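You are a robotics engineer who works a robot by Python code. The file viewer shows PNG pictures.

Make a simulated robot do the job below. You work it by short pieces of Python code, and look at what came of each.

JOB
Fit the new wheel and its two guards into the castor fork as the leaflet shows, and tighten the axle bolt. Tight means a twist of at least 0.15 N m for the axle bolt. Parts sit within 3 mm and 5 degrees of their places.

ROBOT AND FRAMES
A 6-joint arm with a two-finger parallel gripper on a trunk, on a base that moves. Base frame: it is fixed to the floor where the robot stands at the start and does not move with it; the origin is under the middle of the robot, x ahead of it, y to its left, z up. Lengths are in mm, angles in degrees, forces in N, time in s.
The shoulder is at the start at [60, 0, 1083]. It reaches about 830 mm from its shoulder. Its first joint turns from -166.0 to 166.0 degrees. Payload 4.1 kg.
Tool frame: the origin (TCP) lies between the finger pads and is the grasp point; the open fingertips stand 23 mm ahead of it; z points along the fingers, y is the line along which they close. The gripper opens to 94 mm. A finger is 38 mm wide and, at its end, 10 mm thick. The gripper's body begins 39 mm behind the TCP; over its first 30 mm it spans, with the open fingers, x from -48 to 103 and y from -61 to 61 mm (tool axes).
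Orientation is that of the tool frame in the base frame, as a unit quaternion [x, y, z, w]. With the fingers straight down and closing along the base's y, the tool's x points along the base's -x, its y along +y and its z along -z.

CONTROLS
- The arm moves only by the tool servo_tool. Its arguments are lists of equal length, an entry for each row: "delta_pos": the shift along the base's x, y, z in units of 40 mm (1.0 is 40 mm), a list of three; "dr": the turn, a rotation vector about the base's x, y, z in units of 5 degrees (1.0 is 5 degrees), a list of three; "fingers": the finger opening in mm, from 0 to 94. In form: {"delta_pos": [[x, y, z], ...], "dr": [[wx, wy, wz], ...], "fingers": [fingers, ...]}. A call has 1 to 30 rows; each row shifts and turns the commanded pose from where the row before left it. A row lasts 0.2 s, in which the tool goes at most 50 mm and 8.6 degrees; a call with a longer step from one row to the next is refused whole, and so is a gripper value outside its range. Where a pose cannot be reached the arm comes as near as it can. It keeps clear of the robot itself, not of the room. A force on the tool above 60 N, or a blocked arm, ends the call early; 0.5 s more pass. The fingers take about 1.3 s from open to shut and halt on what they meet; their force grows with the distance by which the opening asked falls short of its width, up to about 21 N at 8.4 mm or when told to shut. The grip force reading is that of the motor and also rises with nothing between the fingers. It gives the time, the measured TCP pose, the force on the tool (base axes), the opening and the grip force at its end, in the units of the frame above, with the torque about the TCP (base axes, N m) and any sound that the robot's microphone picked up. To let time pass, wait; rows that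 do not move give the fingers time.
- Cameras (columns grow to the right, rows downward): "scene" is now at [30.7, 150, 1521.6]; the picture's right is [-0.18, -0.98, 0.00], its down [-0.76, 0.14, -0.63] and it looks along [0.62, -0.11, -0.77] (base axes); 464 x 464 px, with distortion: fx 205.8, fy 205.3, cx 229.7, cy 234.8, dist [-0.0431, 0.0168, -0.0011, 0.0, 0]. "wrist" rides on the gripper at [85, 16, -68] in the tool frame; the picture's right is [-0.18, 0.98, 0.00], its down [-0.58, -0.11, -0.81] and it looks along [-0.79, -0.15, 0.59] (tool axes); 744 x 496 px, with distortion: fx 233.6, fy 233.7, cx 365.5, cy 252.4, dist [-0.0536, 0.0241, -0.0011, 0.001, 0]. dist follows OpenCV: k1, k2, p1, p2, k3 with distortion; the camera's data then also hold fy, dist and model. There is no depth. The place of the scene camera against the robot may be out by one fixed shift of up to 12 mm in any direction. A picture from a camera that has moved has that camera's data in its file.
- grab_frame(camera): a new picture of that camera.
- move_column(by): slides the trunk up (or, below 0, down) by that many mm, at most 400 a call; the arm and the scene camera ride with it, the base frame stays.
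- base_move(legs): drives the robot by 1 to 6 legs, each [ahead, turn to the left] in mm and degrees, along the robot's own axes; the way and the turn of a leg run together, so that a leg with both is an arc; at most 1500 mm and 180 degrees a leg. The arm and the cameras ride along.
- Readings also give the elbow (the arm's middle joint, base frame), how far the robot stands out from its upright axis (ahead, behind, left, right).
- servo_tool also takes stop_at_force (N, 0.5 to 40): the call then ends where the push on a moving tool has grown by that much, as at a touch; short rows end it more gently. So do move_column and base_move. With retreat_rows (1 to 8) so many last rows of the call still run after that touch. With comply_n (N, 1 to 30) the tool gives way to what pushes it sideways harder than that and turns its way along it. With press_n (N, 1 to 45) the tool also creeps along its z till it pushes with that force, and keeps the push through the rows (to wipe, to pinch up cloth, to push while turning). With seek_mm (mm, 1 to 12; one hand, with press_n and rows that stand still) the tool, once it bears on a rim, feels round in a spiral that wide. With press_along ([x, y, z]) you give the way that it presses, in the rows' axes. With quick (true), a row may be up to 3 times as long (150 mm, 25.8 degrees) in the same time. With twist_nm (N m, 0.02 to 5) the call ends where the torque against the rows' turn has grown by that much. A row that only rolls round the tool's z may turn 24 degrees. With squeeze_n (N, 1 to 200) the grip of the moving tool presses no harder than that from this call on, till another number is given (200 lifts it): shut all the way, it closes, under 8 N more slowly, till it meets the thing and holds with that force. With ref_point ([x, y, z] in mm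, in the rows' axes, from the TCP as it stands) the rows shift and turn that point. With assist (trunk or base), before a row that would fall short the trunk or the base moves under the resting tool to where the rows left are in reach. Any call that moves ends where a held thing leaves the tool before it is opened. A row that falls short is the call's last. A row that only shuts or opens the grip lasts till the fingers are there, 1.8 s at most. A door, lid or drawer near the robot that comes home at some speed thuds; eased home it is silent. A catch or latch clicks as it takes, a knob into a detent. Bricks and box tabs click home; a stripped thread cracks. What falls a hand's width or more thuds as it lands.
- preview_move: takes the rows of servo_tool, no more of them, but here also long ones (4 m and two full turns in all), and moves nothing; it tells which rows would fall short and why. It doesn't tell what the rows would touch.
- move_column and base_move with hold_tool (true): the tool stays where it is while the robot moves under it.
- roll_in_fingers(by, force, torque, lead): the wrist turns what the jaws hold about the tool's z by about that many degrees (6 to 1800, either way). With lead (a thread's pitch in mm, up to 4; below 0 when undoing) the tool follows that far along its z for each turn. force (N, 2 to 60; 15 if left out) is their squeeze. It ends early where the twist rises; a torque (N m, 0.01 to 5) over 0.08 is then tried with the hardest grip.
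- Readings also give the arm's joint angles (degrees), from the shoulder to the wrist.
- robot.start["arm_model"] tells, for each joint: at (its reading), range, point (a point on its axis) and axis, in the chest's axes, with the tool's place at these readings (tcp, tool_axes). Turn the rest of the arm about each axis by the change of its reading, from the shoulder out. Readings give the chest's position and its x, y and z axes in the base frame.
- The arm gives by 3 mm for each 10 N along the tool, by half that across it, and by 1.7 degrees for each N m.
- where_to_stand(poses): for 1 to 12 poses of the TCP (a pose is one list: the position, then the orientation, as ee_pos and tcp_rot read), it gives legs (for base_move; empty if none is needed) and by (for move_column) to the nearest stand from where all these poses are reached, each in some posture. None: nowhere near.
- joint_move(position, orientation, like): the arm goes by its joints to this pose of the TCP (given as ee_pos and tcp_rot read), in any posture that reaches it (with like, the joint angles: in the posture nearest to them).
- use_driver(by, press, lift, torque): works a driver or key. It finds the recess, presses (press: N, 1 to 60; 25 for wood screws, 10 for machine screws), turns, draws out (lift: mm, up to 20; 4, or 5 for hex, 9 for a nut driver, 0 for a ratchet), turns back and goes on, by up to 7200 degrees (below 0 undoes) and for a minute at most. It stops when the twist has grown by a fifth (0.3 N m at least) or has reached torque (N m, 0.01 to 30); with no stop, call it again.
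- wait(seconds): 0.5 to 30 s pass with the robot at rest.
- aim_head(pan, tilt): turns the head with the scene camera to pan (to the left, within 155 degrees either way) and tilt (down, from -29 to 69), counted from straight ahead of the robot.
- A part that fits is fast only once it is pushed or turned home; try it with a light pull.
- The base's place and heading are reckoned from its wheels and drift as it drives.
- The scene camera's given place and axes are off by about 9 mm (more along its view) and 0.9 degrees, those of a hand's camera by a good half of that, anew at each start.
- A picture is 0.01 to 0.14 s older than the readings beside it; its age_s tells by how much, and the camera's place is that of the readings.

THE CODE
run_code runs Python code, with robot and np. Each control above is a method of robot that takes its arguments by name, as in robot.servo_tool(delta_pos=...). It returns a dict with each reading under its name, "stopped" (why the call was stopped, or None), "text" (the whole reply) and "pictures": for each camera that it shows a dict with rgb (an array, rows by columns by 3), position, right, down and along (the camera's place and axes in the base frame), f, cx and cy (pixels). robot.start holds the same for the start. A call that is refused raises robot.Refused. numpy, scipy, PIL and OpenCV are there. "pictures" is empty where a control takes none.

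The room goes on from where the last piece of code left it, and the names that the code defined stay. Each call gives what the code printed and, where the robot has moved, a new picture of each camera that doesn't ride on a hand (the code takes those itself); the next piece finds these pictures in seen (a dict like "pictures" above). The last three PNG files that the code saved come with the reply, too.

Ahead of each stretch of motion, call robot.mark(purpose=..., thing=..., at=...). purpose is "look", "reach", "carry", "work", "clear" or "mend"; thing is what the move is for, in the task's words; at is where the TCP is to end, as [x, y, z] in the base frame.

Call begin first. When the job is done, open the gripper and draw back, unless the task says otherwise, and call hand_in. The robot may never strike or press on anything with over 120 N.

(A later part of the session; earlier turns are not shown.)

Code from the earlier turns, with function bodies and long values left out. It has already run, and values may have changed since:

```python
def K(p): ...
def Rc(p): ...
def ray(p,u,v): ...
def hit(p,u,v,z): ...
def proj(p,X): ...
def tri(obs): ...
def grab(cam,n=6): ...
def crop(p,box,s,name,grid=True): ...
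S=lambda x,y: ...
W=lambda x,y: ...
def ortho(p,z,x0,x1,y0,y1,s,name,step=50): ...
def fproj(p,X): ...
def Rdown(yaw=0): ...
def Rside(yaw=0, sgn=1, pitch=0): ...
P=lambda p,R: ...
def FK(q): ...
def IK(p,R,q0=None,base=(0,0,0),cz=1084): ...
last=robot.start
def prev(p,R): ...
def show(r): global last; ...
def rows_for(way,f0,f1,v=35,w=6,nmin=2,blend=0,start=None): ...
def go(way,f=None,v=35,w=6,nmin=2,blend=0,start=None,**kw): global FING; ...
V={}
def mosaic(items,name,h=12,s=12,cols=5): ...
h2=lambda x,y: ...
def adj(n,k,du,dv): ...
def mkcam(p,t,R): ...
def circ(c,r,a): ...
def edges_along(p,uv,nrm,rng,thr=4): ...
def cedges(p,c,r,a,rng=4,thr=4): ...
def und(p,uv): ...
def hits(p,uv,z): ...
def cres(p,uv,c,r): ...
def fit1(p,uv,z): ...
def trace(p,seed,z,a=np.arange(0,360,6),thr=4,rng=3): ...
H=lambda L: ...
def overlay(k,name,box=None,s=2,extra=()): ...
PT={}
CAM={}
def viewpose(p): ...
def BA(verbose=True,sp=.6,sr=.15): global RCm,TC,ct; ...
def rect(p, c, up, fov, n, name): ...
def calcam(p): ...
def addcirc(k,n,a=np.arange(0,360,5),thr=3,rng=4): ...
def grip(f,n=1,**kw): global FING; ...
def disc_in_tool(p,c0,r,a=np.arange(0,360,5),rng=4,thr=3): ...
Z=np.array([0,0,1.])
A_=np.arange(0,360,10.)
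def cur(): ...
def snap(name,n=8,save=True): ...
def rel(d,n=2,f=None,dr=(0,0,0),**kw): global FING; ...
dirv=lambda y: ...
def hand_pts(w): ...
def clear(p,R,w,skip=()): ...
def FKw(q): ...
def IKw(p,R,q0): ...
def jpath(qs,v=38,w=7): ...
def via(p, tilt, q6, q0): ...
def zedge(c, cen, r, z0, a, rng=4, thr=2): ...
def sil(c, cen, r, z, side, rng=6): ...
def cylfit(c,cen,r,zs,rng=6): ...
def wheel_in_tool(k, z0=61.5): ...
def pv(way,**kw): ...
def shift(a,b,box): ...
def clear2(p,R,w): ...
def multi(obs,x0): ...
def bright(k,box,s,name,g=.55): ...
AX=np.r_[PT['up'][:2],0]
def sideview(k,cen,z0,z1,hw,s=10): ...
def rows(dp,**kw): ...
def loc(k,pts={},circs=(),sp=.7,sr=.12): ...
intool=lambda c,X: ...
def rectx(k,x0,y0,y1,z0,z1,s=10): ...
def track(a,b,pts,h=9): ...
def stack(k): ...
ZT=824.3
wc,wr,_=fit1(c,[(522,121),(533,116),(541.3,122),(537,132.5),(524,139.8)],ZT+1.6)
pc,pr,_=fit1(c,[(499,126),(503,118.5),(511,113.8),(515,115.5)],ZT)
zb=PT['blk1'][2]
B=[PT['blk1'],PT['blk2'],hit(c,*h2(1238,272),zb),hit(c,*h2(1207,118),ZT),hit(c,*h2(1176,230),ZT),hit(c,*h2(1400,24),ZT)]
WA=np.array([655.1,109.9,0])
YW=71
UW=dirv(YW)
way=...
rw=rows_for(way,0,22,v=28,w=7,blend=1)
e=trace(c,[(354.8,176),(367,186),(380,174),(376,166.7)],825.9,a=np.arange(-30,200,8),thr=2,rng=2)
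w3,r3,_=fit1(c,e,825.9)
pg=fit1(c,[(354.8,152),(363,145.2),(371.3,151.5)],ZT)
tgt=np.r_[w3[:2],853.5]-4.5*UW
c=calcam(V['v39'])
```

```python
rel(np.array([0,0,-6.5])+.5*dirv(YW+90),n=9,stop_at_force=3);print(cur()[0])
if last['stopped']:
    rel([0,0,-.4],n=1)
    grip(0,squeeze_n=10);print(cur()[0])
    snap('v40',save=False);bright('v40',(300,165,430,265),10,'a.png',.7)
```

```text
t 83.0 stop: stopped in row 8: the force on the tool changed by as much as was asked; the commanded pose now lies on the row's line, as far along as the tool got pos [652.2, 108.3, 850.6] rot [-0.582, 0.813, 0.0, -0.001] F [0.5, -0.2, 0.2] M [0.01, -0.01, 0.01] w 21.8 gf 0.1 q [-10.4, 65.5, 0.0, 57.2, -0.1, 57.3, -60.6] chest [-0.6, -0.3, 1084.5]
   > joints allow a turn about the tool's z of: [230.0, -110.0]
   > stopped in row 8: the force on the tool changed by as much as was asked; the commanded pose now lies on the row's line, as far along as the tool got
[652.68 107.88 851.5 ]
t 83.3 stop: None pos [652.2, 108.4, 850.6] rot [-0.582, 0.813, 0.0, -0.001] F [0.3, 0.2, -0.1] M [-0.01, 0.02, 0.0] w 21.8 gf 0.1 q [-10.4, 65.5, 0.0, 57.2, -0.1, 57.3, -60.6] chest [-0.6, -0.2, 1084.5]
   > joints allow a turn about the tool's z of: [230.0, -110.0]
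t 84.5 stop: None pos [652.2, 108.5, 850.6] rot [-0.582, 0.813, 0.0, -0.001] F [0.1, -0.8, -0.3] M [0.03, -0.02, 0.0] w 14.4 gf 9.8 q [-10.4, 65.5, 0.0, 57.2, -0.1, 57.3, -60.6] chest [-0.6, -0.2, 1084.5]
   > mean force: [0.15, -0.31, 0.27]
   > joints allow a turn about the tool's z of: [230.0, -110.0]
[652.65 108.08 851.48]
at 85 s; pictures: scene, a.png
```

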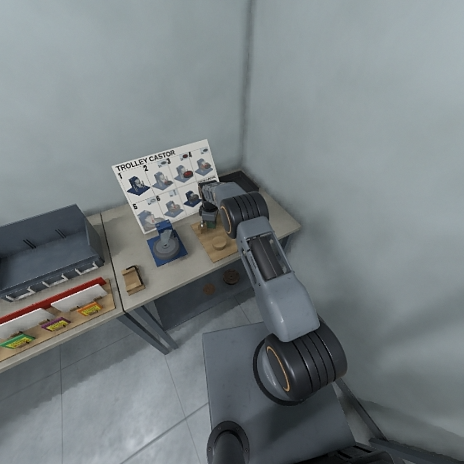

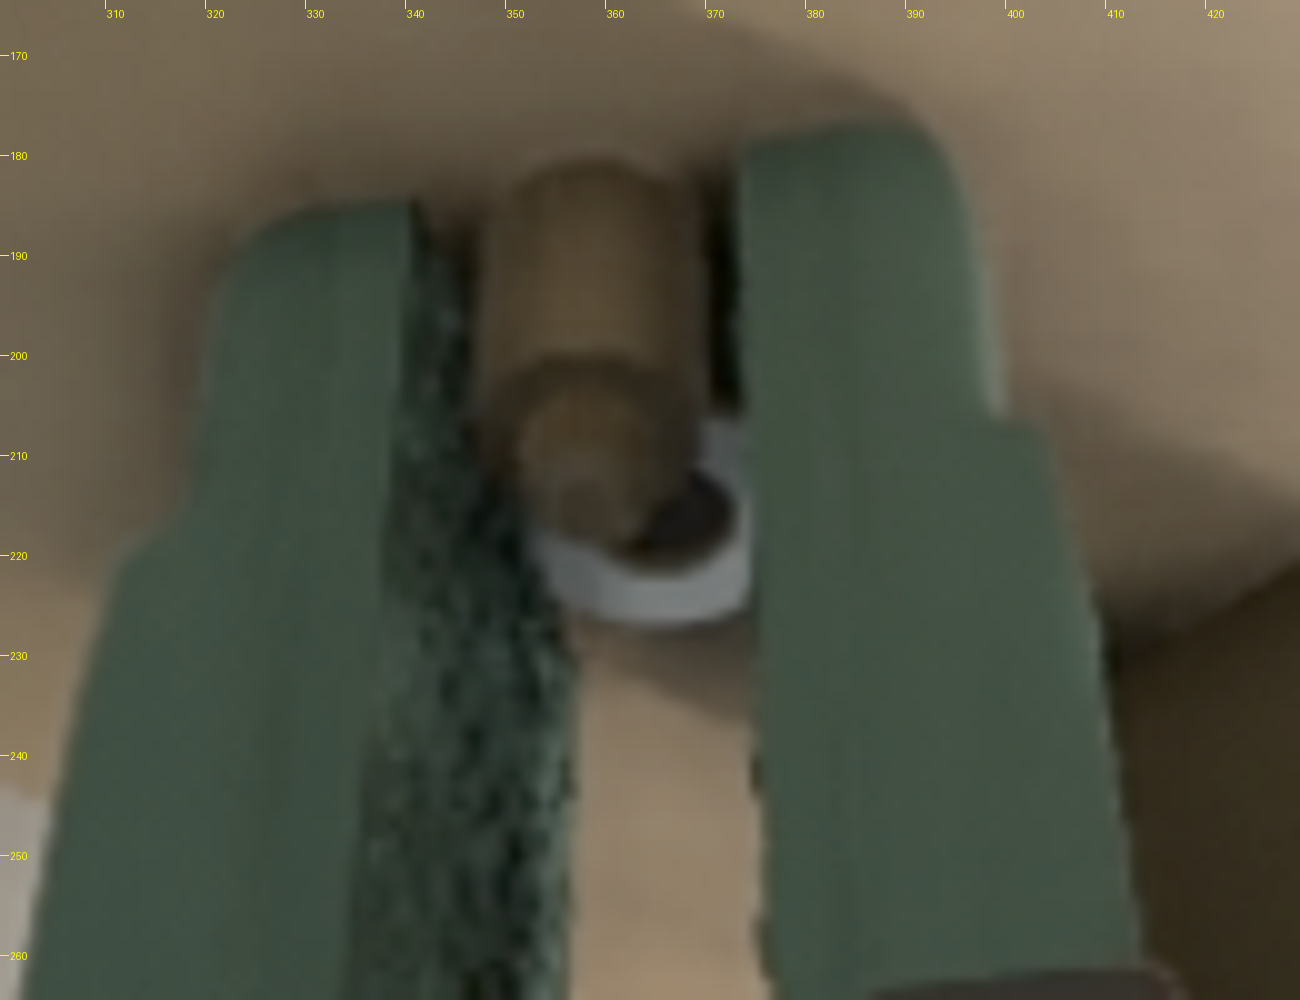

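```python
robot.mark(purpose='carry',thing='washer',at=(AX-5*UW+931*Z).tolist())
rows([[0,0,2],[0,0,5],[0,0,9],[0,0,14],[0,0,20],[0,0,20],[0,0,10]])
snap('v41',save=False);bright('v41',(330,190,400,240),18,'a.png',.7)
```

```text
t 86.3 stop: None pos [651.7, 109.3, 932.0] rot [-0.582, 0.813, -0.001, 0.0] F [-0.4, 0.3, 0.3] M [-0.01, -0.04, 0.04] w 14.4 gf 9.9 q [-10.4, 57.4, 0.0, 58.3, -0.1, 64.4, -60.6] chest [-0.6, -0.2, 1084.5]
   > joints allow a turn about the tool's z of: [230.0, -110.0]
at 86 s; pictures: scene, a.png
```

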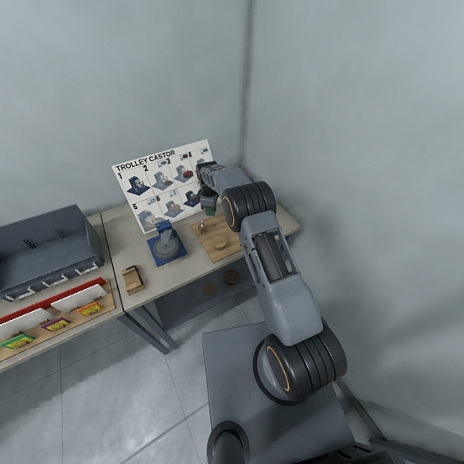

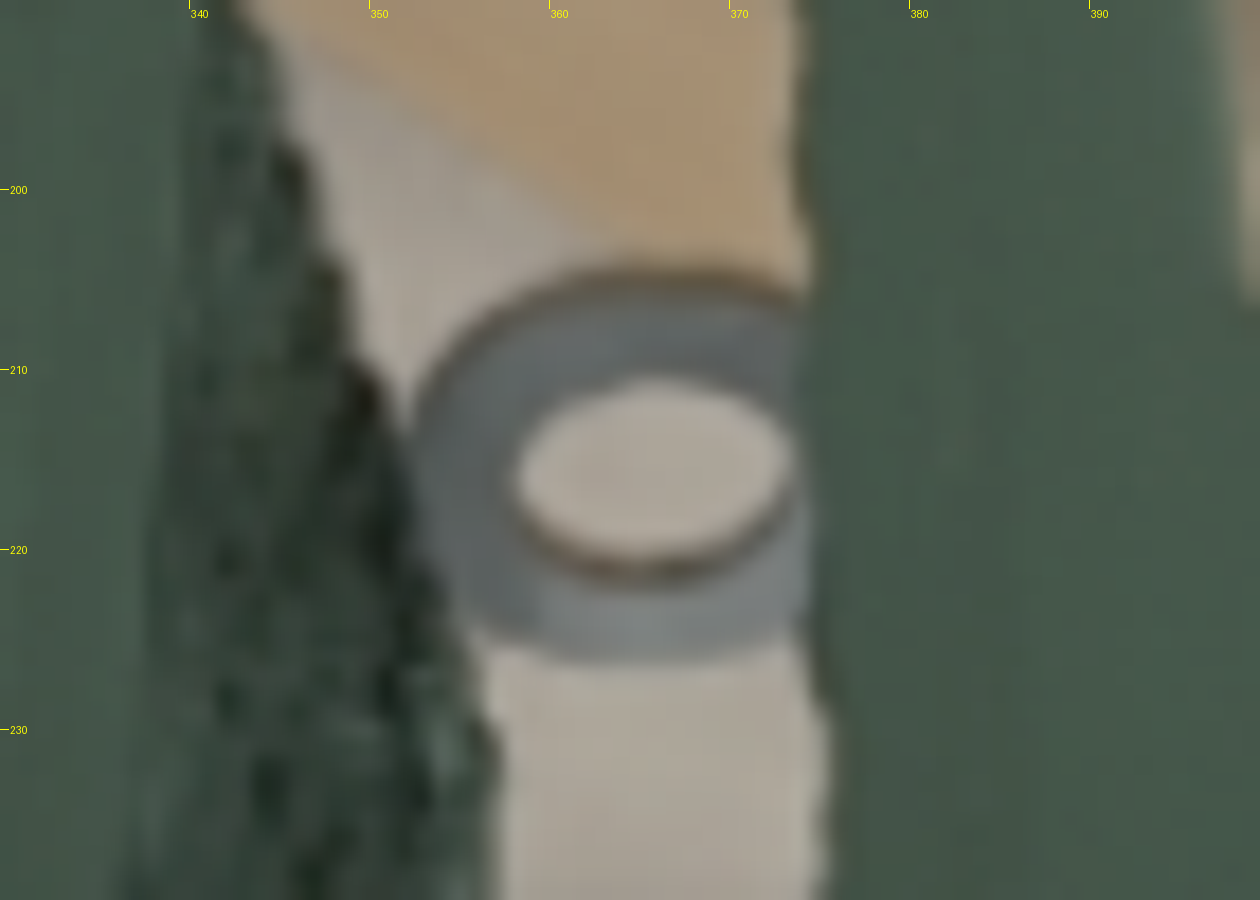

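```python
snap('v41',n=30,save=False)
def ring(k,uv,z,ao,ai):
    c=mkcam(V[k],TC,RCm);c['rgb']=255*(V[k]['rgb']/255.)**2.2*4;X=hit(c,*uv,z);print(k,X)
    for r,a in((8,ao),(4.3,ai)):
        e=cedges(c,X,r,a,2,.5);d=hits(c,e,z)-X;print(r,dict(zip(np.degrees(np.arctan2(d[:,1],d[:,0])).round().astype(int).tolist(),np.hypot(d[:,0],d[:,1]).round(2).tolist())))
ring('v41',(365.7,216.3),24.5,[0,20,160,180,200,240,270,285,300,330],[0,45,90,135,180,225,270,315])
ring('v40',(365.7,216.3),24.5,[20,160,180,200,240,270],[45,90,135,180])
ring('v39',(365.3,207.7),27.5,[45,70,90,110,135,160,180,200,225],[90,135,160])
ring('v38',(367.4,175.2),58.8,[45,70,90,110,135,160,180,200,225,250,270],[90,135,180,225,250])
print(shift('v40','v41',(354,220,373,230)))
```

```text
v41 [-7.37 -0.43 24.5 ]
8 {1: 9.07, 19: 9.07, 161: 8.57, -180: 8.61, -160: 8.7, -122: 8.95, -89: 7.41, -75: 7.49, -59: 8.68, -28: 8.78}
4.3 {-1: 3.92, 45: 4.3, 90: 4.24, 130: 3.44, 178: 3.15, -131: 3.4, -89: 3.95, -47: 3.93}
v40 [-7.37 -0.43 24.5 ]
8 {20: 8.93, 161: 8.49, -180: 8.7, -160: 8.61, -121: 8.58, -89: 7.65}
4.3 {45: 4.37, 90: 4.3, 136: 4.57, -179: 5.05}
v39 [-3.64  0.04 27.5 ]
8 {46: 7.61, 70: 7.94, 90: 8.0, 110: 8.12, 136: 8.34, 161: 8.39, -180: 8.25, -160: 8.25, -136: 8.54}
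4.3 {90: 4.19, 136: 4.5, 161: 4.75}
v38 [-4.98  1.13 58.8 ]
8 {45: 7.73, 70: 7.87, 90: 8.06, 110: 8.07, 135: 8.14, 160: 8.24, -180: 8.25, -160: 8.16, -135: 8.16, -110: 8.07, -90: 7.87}
4.3 {90: 4.43, 135: 4.44, -180: 4.78, -135: 4.45, -110: 4.37}
Traceback (most recent call last):
  File "code73", line 11, in <module>
    print(shift('v40','v41',(354,220,373,230)))
          ~~~~~^^^^^^^^^^^^^^^^^^^^^^^^^^^^^^^
  File "code39", line 8, in shift
    _,M=cv2.findTransformECC(A[box[1]:box[3],box[0]:box[2]],B,M,cv2.MOTION_TRANSLATION,(3,100,1e-6),None,1);return M[:,2]-box[:2]
        ~~~~~~~~~~~~~~~~~~~~^^^^^^^^^^^^^^^^^^^^^^^^^^^^^^^^^^^^^^^^^^^^^^^^^^^^^^^^^^^^^^^^^^^^^^^^^^^^^^^
cv2.error: OpenCV(4.12.0) /io/opencv/modules/video/src/ecc.cpp:589: error: (-7:Iterations do not converge) The algorithm stopped before its convergence. The correlation is going to be minimized. Images may be uncorrelated or non-overlapped in function 'findTransformECC'
at 86 s; pictures: none, as the robot has not moved
```

```python
WT=np.array([-7.9,-.4,25.])
tg=AX+[-.3,1.8,0]-Rdown(YW).apply(WT*[1,1,0])
go([(np.array([625,150,958]),Rdown(YW)),(tg+[8,-12,965],None),(tg+942*Z,None)],v=32,blend=1)
snap('v42');c=calcam(V['v42']);print(cur()[0],(cur()[1]*Rdown(YW).inv()).as_rotvec(degrees=True))
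overlay(c,'a.png',(270,90,470,270),6,[fproj(c,circ(PT['up'],15,A_)),fproj(c,circ(PT['up'],5,A_)),fproj(c,circ([517.5,298.1,898.6],36,A_)),fproj(c,circ(PT['w2out'],48.7,A_))])
```

```text
t 88.6 stop: None pos [513.3, 294.2, 943.5] rot [-0.581, 0.814, 0.001, 0.002] F [1.0, 1.2, -0.2] M [-0.01, -0.02, -0.01] w 14.4 gf 10.3 q [-32.8, 44.0, 0.0, 81.1, 0.2, 54.7, -38.4] chest [-0.6, -0.0, 1084.5]
   > joints allow a turn about the tool's z of: [210.0, -130.0]
[514.25 293.12 942.8 ] [ 0.23 -0.14  0.06]
at 89 s; pictures: scene, v42.png, a.png
```

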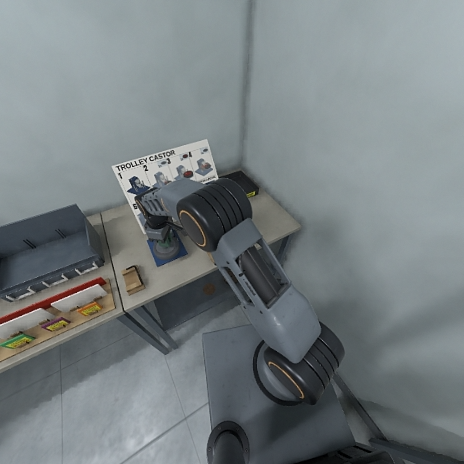

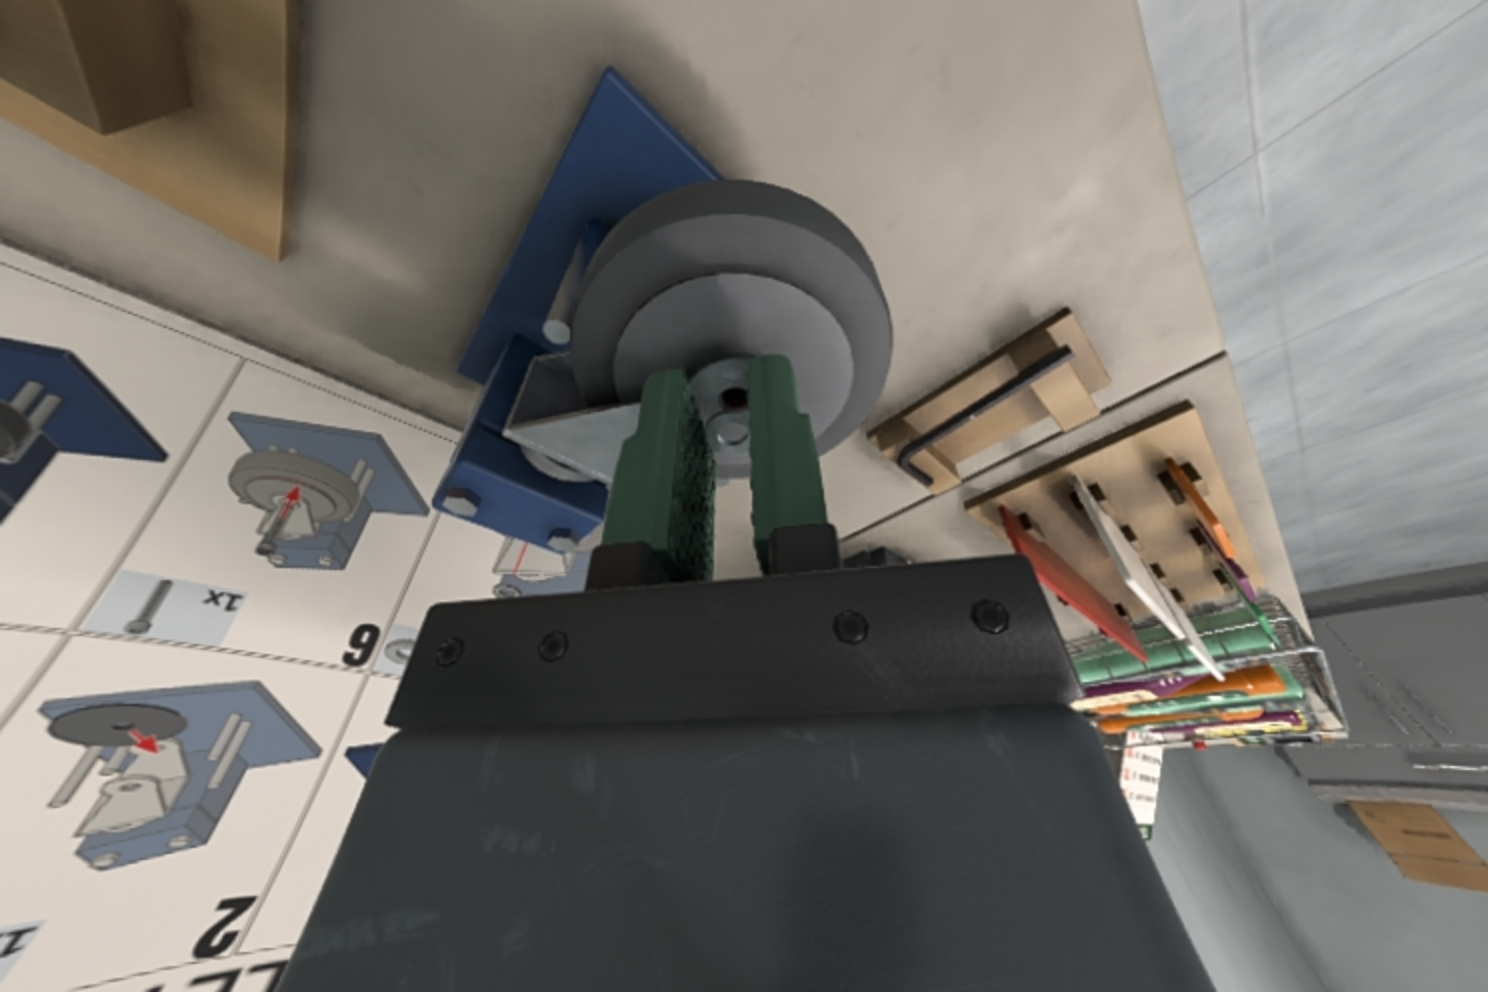

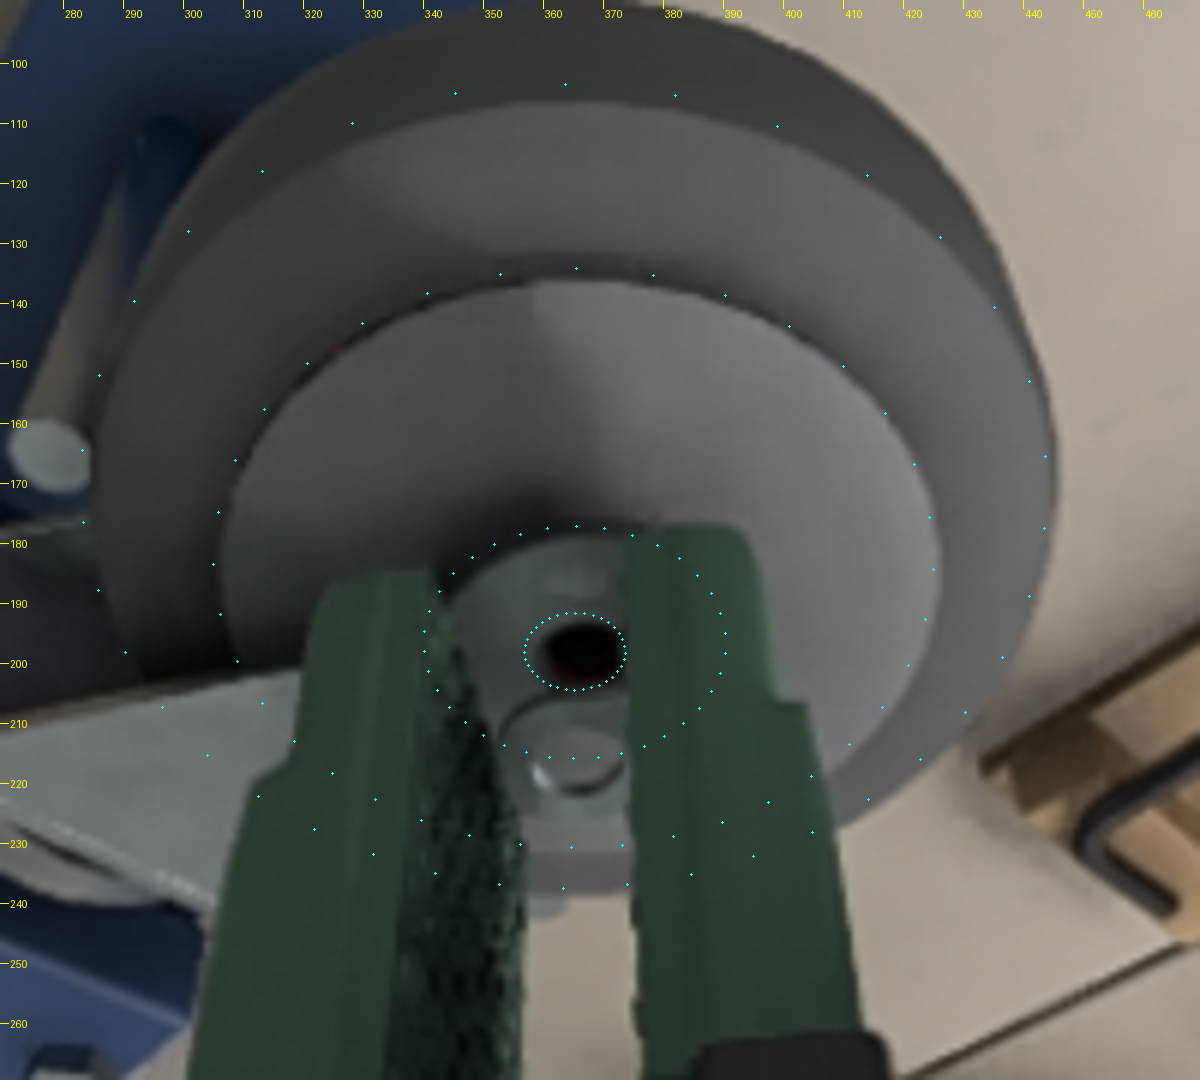

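```python
PT['gd']=np.array([517.65,298.05,898.6])
def locstack(k,yaw,pts={},show_=True,guess=(0,0,0)):
    c=calcam(V[k]);g=np.array(guess,float);a=yaw+180+np.arange(-125,80,4.)
    eg=trace(c,fproj(c,circ(PT['gd']+g,36,A_)),898.6,a=a,thr=1.,rng=3)
    et=trace(c,fproj(c,circ(PT['w2out']+g,48.7,A_)),894.16,a=yaw+180+np.arange(-40,40,4.),thr=1.,rng=3)
    c=loc(k,pts,[(PT['gd'],36,eg),(np.array([518.55,298.45,894.16]),48.6,et)],sp=2.5)
    print('hole in tool',intool(c,PT['up']))
    if show_:overlay(c,'a.png',(290,100,450,260),7,[fproj(c,circ(PT['up'],15,A_)),fproj(c,circ(PT['up'],5,A_)),fproj(c,circ(PT['gd'],36,A_))])
    return c
c=locstack('v42',YW,dict(tallR=(277.8,165.4)),guess=(-.5,1.8,0))
d=PT['up']-(c['tt']+c['Rt'].apply(WT));print(d)
rel([d[0],d[1],-9.5],n=4)
snap('v43',save=False);c=locstack('v43',YW,track('v42','v43',dict(tallR=(277.8,165.4)),h=7),guess=(-.5,1.8,0));print(PT['up']-(c['tt']+c['Rt'].apply(WT)))
```

```text
circle [517.53 299.51 898.6 ] 36.14 52 0.13
  circle [518.27 299.49 894.16] 48.45 20 0.13
loc v42 [515.34 291.4  941.59] +- [0.1 0.1 0.2] cost 13.0
hole in tool [-7.23  0.2  37.84]
[ -0.79  -0.38 -12.84]
t 89.7 stop: None pos [515.1, 292.5, 932.4] rot [-0.581, 0.814, 0.002, 0.002] F [-0.1, -0.3, 0.5] M [0.0, 0.0, -0.01] w 14.4 gf 10.3 q [-32.7, 44.8, 0.0, 81.4, 0.2, 53.5, -38.5] chest [-0.6, -0.1, 1084.5]
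   > joints allow a turn about the tool's z of: [210.0, -130.0]
{'tallR': array([275.4 , 176.99], dtype=float32)}
  circle [517.07 299.53 898.6 ] 36.04 52 0.15
  circle [518.07 299.93 894.16] 48.75 20 0.13
loc v43 [515.22 290.21 932.21] +- [0.08 0.09 0.18] cost 13.3
hole in tool [-8.44  0.48 28.46]
[-0.65  0.81 -3.45]
at 90 s; pictures: scene, a.png
```

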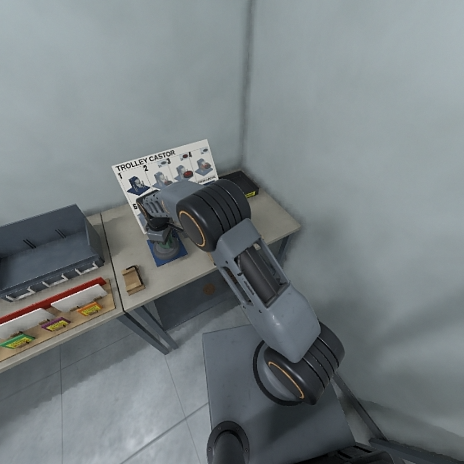

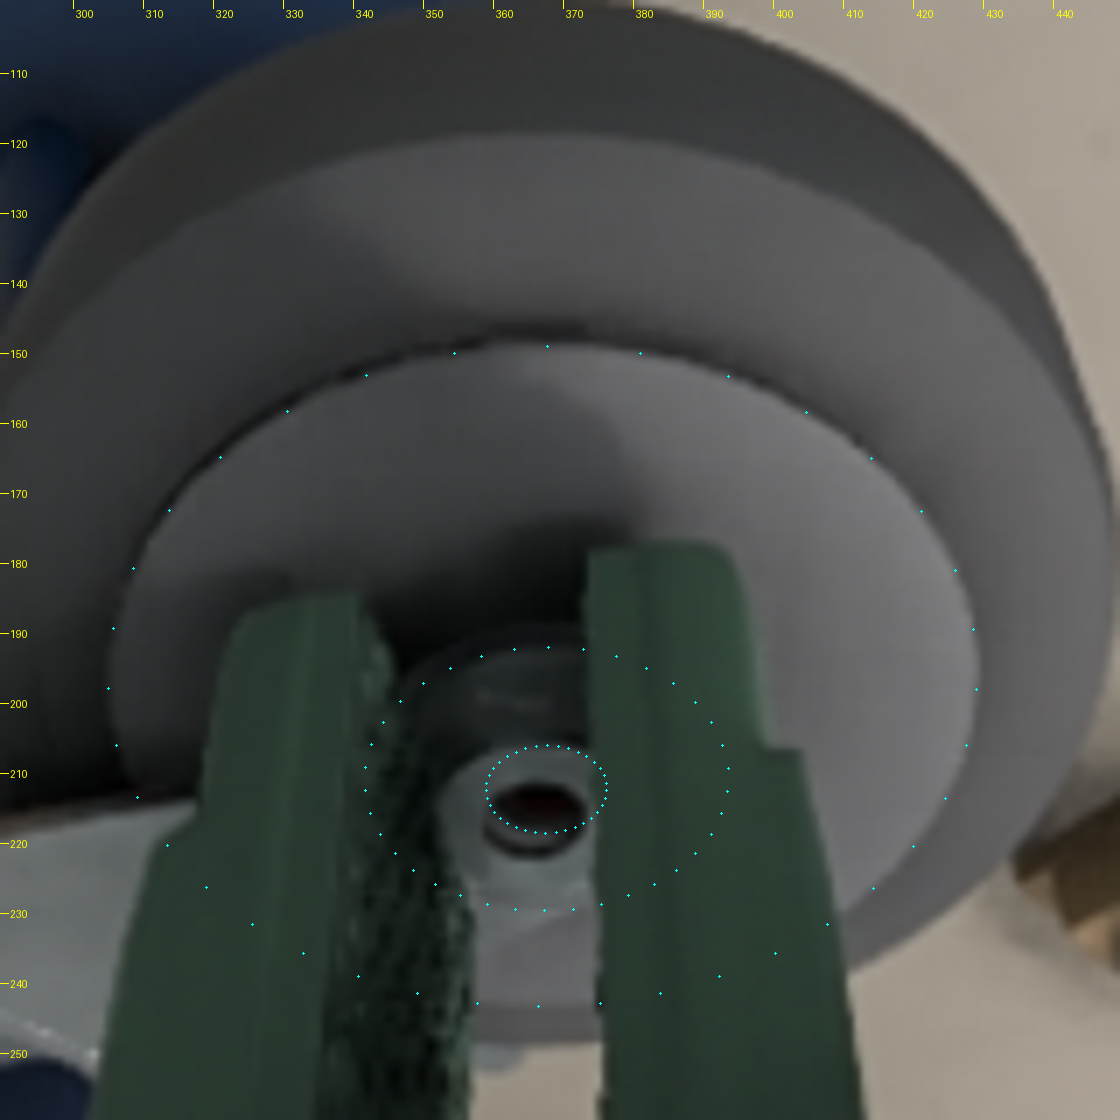

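```python
rows([[-.65,.75,-.4]]+[[0,0,-.55]]*6,stop_at_force=2)
snap('v44',save=False);c=locstack('v44',YW,track('v42','v44',dict(tallR=(277.8,165.4)),h=7),guess=(-.5,1.8,0));print(PT['up']-(c['tt']+c['Rt'].apply(WT)));print(hit(c,365.8,216.3,PT['up'][2]+1.6)-PT['up'])
bright('v44',(330,185,400,240),18,'b.png',.6)
```

```text
t 91.9 stop: stopped in row 7: the force on the tool changed by as much as was asked; the commanded pose now lies on the row's line, as far along as the tool got pos [513.0, 292.2, 929.2] rot [-0.581, 0.814, 0.002, 0.002] F [-0.7, -0.1, -0.5] M [0.0, 0.0, 0.02] w 14.4 gf 10.2 q [-32.8, 44.9, 0.0, 81.7, 0.2, 53.1, -38.4] chest [-0.6, -0.2, 1084.5]
   > joints allow a turn about the tool's z of: [210.0, -130.0]
   > stopped in row 7: the force on the tool changed by as much as was asked; the commanded pose now lies on the row's line, as far along as the tool got
{'tallR': array([271.95, 180.66], dtype=float32)}
  circle [515.62 298.46 898.6 ] 35.64 52 0.14
  circle [516.6  298.92 894.16] 48.2 20 0.08
loc v44 [513.92 290.66 929.24] +- [0.08 0.08 0.17] cost 11.9
hole in tool [-8.47 -0.9  25.49]
[ 0.65  0.37 -0.49]
[-1.16 -1.41  1.6 ]
at 92 s; pictures: scene, a.png, b.png
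```

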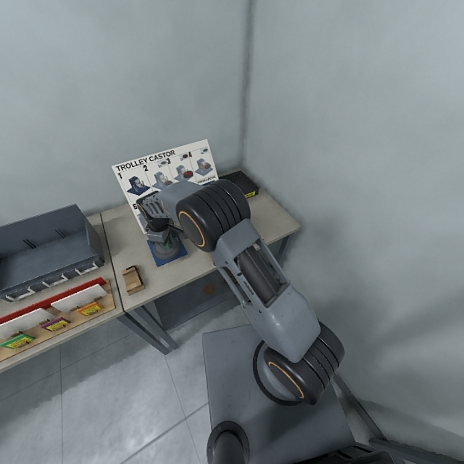

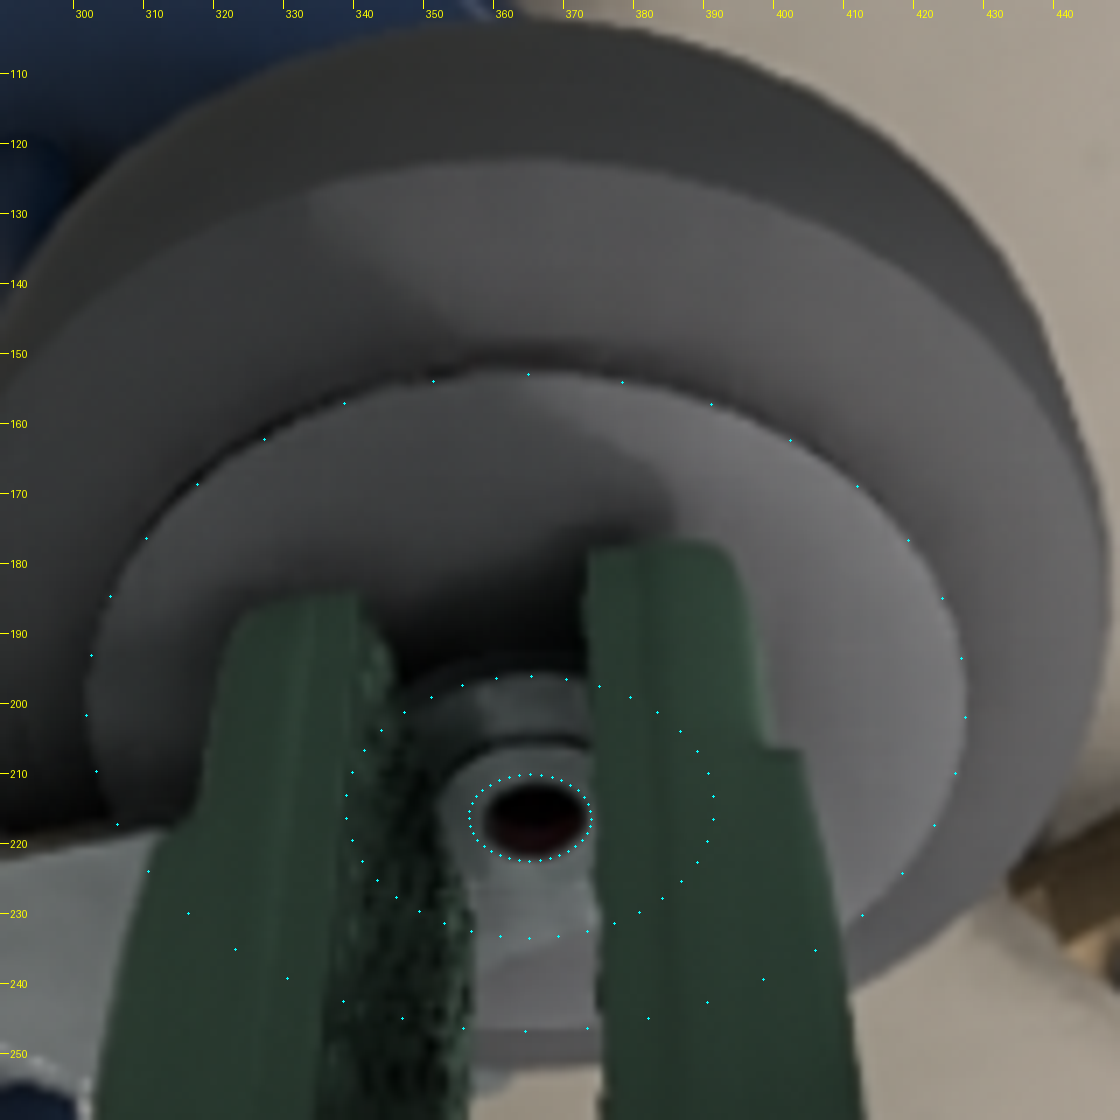

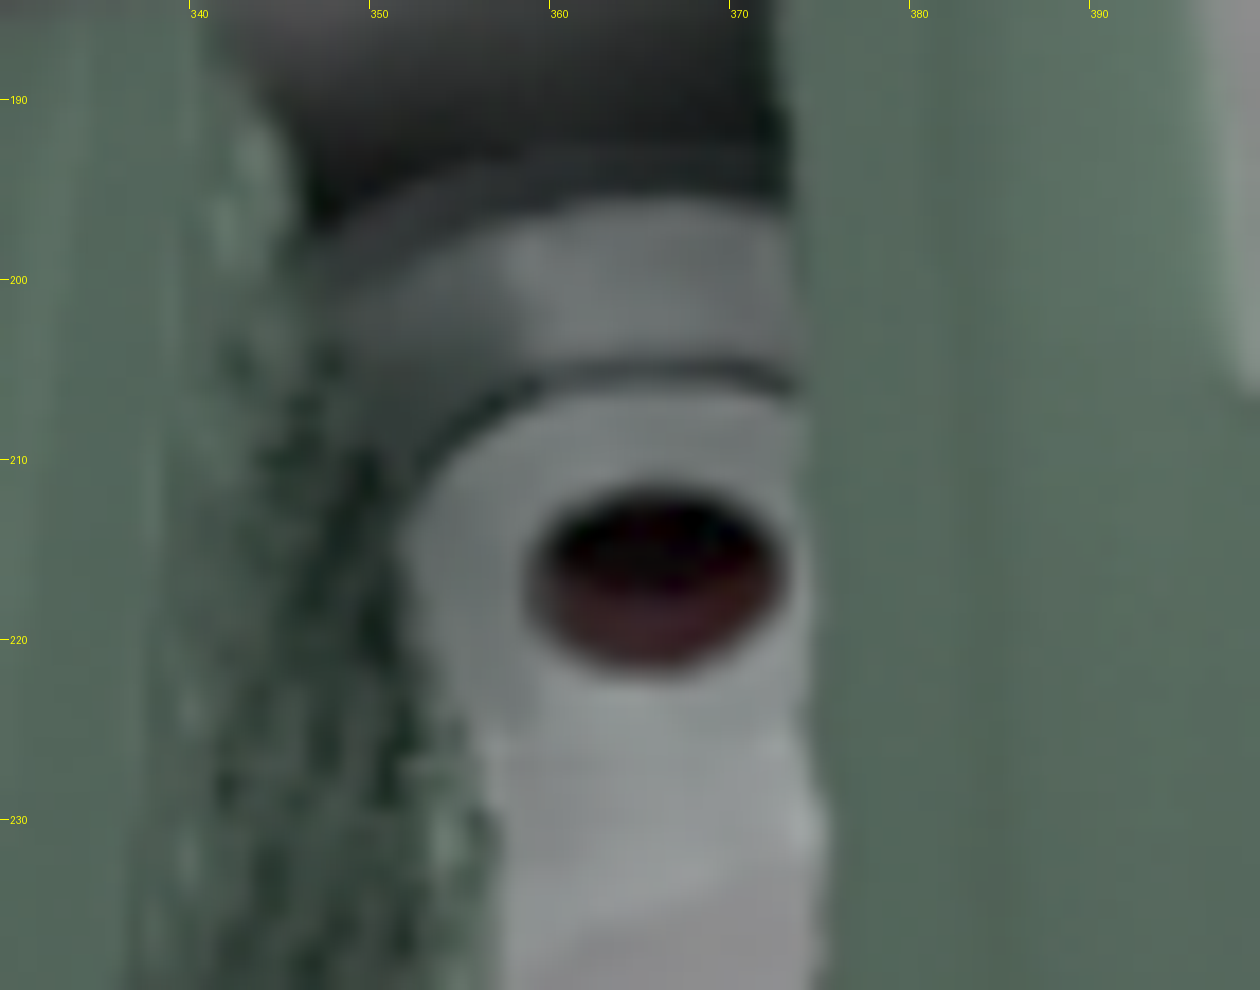

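```python
rows([[.55,.6,.3],[.55,.6,0]])
snap('v45',save=False);c=locstack('v45',YW,track('v42','v45',dict(tallR=(277.8,165.4)),h=7),guess=(-.5,1.,0),show_=False);d=hit(c,365.8,216.3,PT['up'][2]+1.6)-PT['up'];print(d)
```

```text
t 92.4 stop: None pos [514.5, 293.9, 929.4] rot [-0.581, 0.814, 0.002, 0.002] F [-0.4, 0.2, 1.0] M [-0.01, 0.01, 0.0] w 14.4 gf 9.8 q [-32.8, 45.2, 0.0, 81.2, 0.2, 53.3, -38.4] chest [-0.5, -0.1, 1084.5]
   > joints allow a turn about the tool's z of: [210.0, -130.0]
{'tallR': array([272.2 , 178.35], dtype=float32)}
  circle [516.61 299.13 898.6 ] 35.73 52 0.13
  circle [517.63 299.65 894.16] 48.43 20 0.1
loc v45 [515.28 291.63 929.21] +- [0.08 0.08 0.17] cost 11.4
hole in tool [-7.06  0.06 25.46]
[ 0.19 -0.41  1.6 ]
at 92 s; pictures: scene
```

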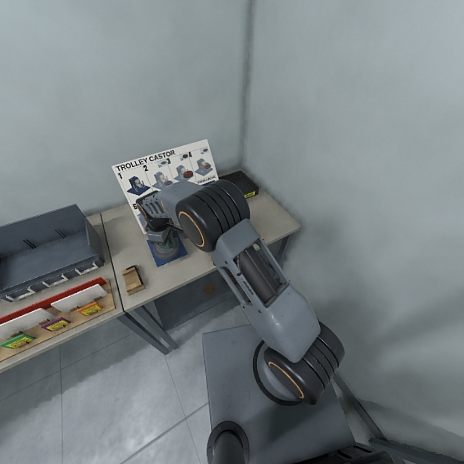

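```python
robot.mark(purpose='clear',thing='washer',at=[515,293,960])
grip(26)
snap('v46',n=16,save=False);c=locstack('v46',YW,track('v42','v46',dict(tallR=(277.8,165.4)),h=7),guess=(-.5,1.,0),show_=False)
p=dict(c);p['rgb']=(255*(c['rgb']/255.)**.6).astype(np.uint8)
crop(p,(330,185,400,240),18,'a.png')
overlay(p,'b.png',(330,185,400,240),18,[fproj(c,circ(PT['up'],15,A_)),fproj(c,circ(PT['up']+1.6*Z,8,A_)),fproj(c,circ(PT['up']+1.6*Z,4.4,A_))])
```

```text
t 93.2 stop: None pos [514.4, 294.0, 929.3] rot [-0.582, 0.813, 0.001, 0.004] F [0.0, -0.2, -0.4] M [-0.01, 0.0, 0.0] w 26.4 gf 0.1 q [-32.8, 45.2, 0.0, 81.2, 0.2, 53.3, -38.4] chest [-0.6, -0.2, 1084.5]
   > mean force: [0.12, -0.3, 0.42]
   > joints allow a turn about the tool's z of: [210.0, -130.0]
{'tallR': array([271.91, 178.25], dtype=float32)}
  circle [516.56 299.18 898.6 ] 35.77 49 0.15
  circle [517.57 299.71 894.16] 48.47 20 0.11
loc v46 [515.15 291.75 929.2 ] +- [0.08 0.09 0.18] cost 12.9
hole in tool [-6.98 -0.07 25.45]
at 93 s; pictures: scene, a.png, b.png
```

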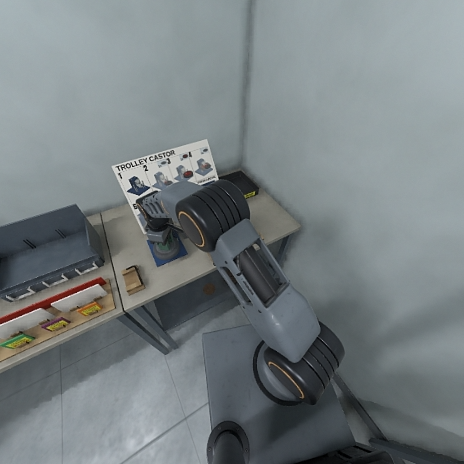

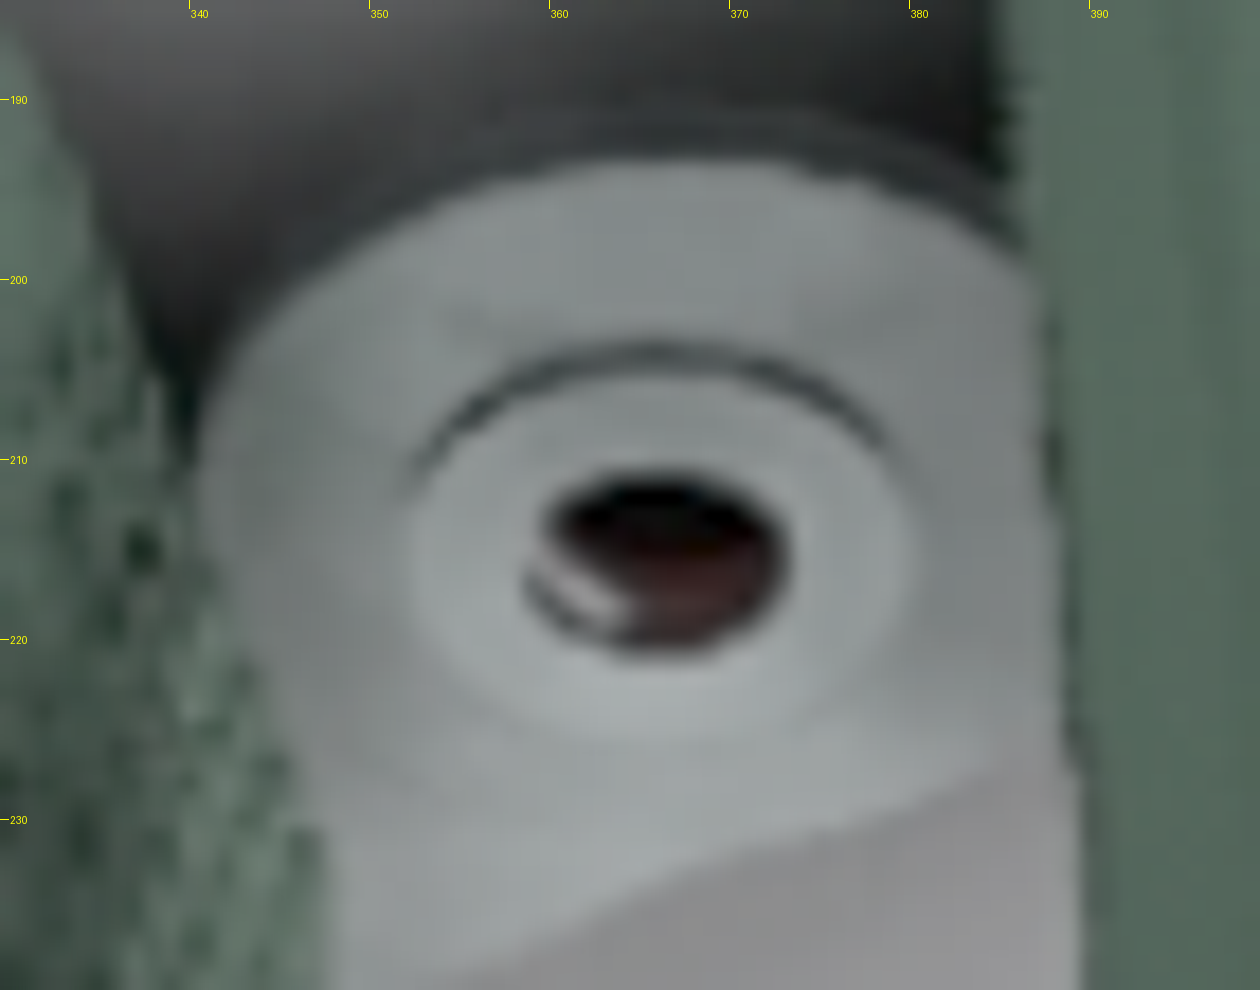

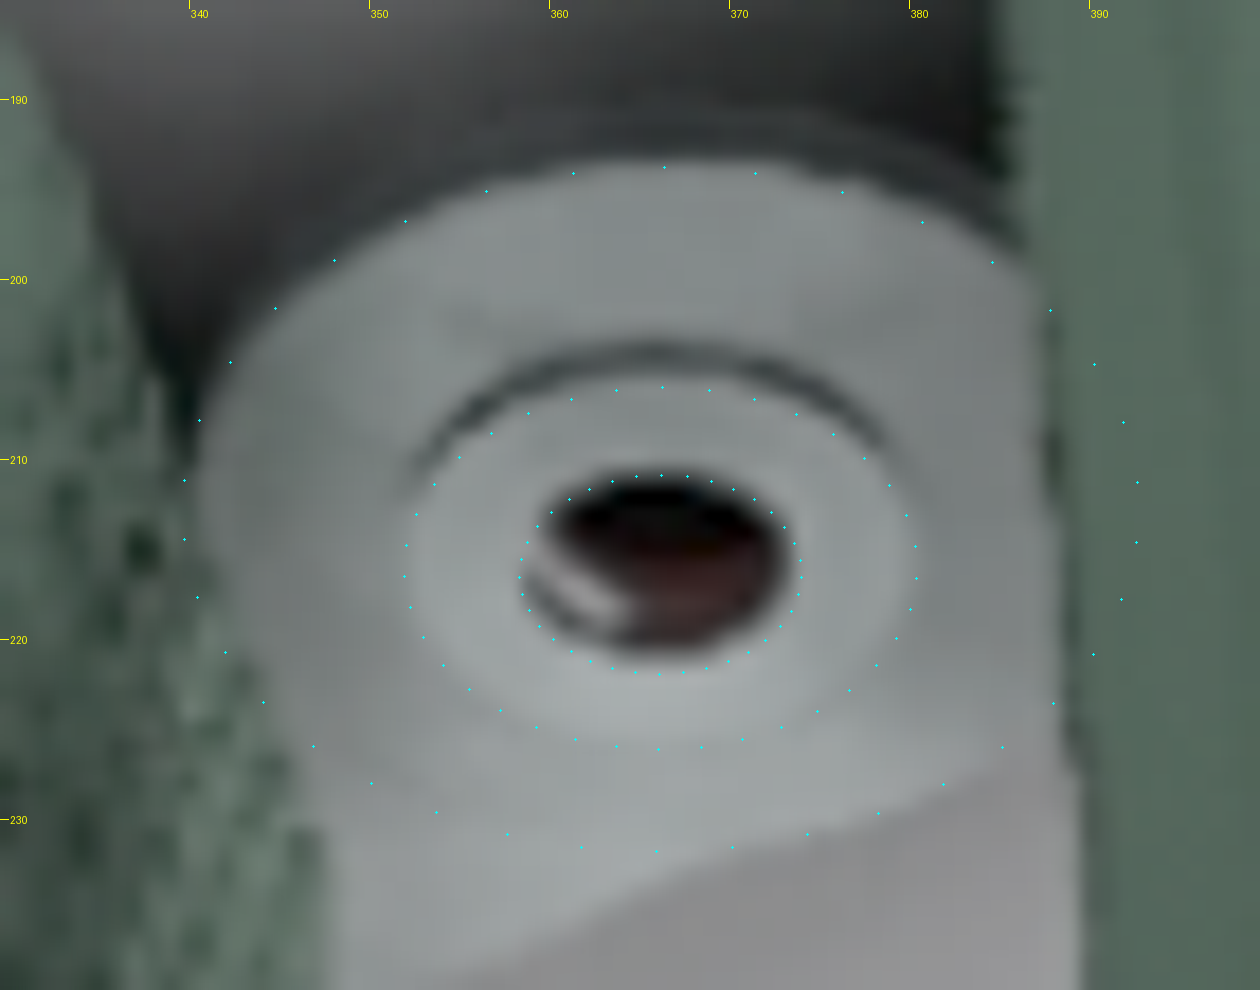

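```python
BO=np.r_[PT['bolt'][:2],0]+[-.5,1.6,0]; E0=np.array([-1.5,-.3,0])
tg=BO-Rdown(YW).apply(E0)
robot.mark(purpose='reach',thing='axle bolt',at=(tg+900.5*Z).tolist())
p0=cur()[0]
go([(p0+[0,0,32],Rdown(YW)),(tg+[-15,18,955],None),(tg+916*Z,None)],v=32,blend=1)
snap('v47');c=calcam(V['v47']);print(cur()[0],(cur()[1]*Rdown(YW).inv()).as_rotvec(degrees=True))
overlay(c,'a.png',(320,140,410,225),12,[fproj(c,circ(BO+881.3*Z,6.5,A_)),fproj(c,circ(BO+873.3*Z,6.5,np.arange(160,345,10.))),fproj(c,circ(BO+857*Z,4,np.arange(160,345,10.)))])
```

```text
t 95.7 stop: None pos [627.9, 151.7, 915.1] rot [-0.579, 0.816, -0.001, -0.002] F [-0.4, -0.1, 0.3] M [0.02, -0.01, -0.03] w 26.5 gf 0.1 q [-15.1, 55.6, 0.0, 64.2, -0.1, 60.4, -55.5] chest [-0.6, -0.2, 1084.5]
   > joints allow a turn about the tool's z of: [220.0, -110.0]
[628.19 151.6  915.51] [-0.21  0.16 -0.26]
at 96 s; pictures: scene, v47.png, a.png
```

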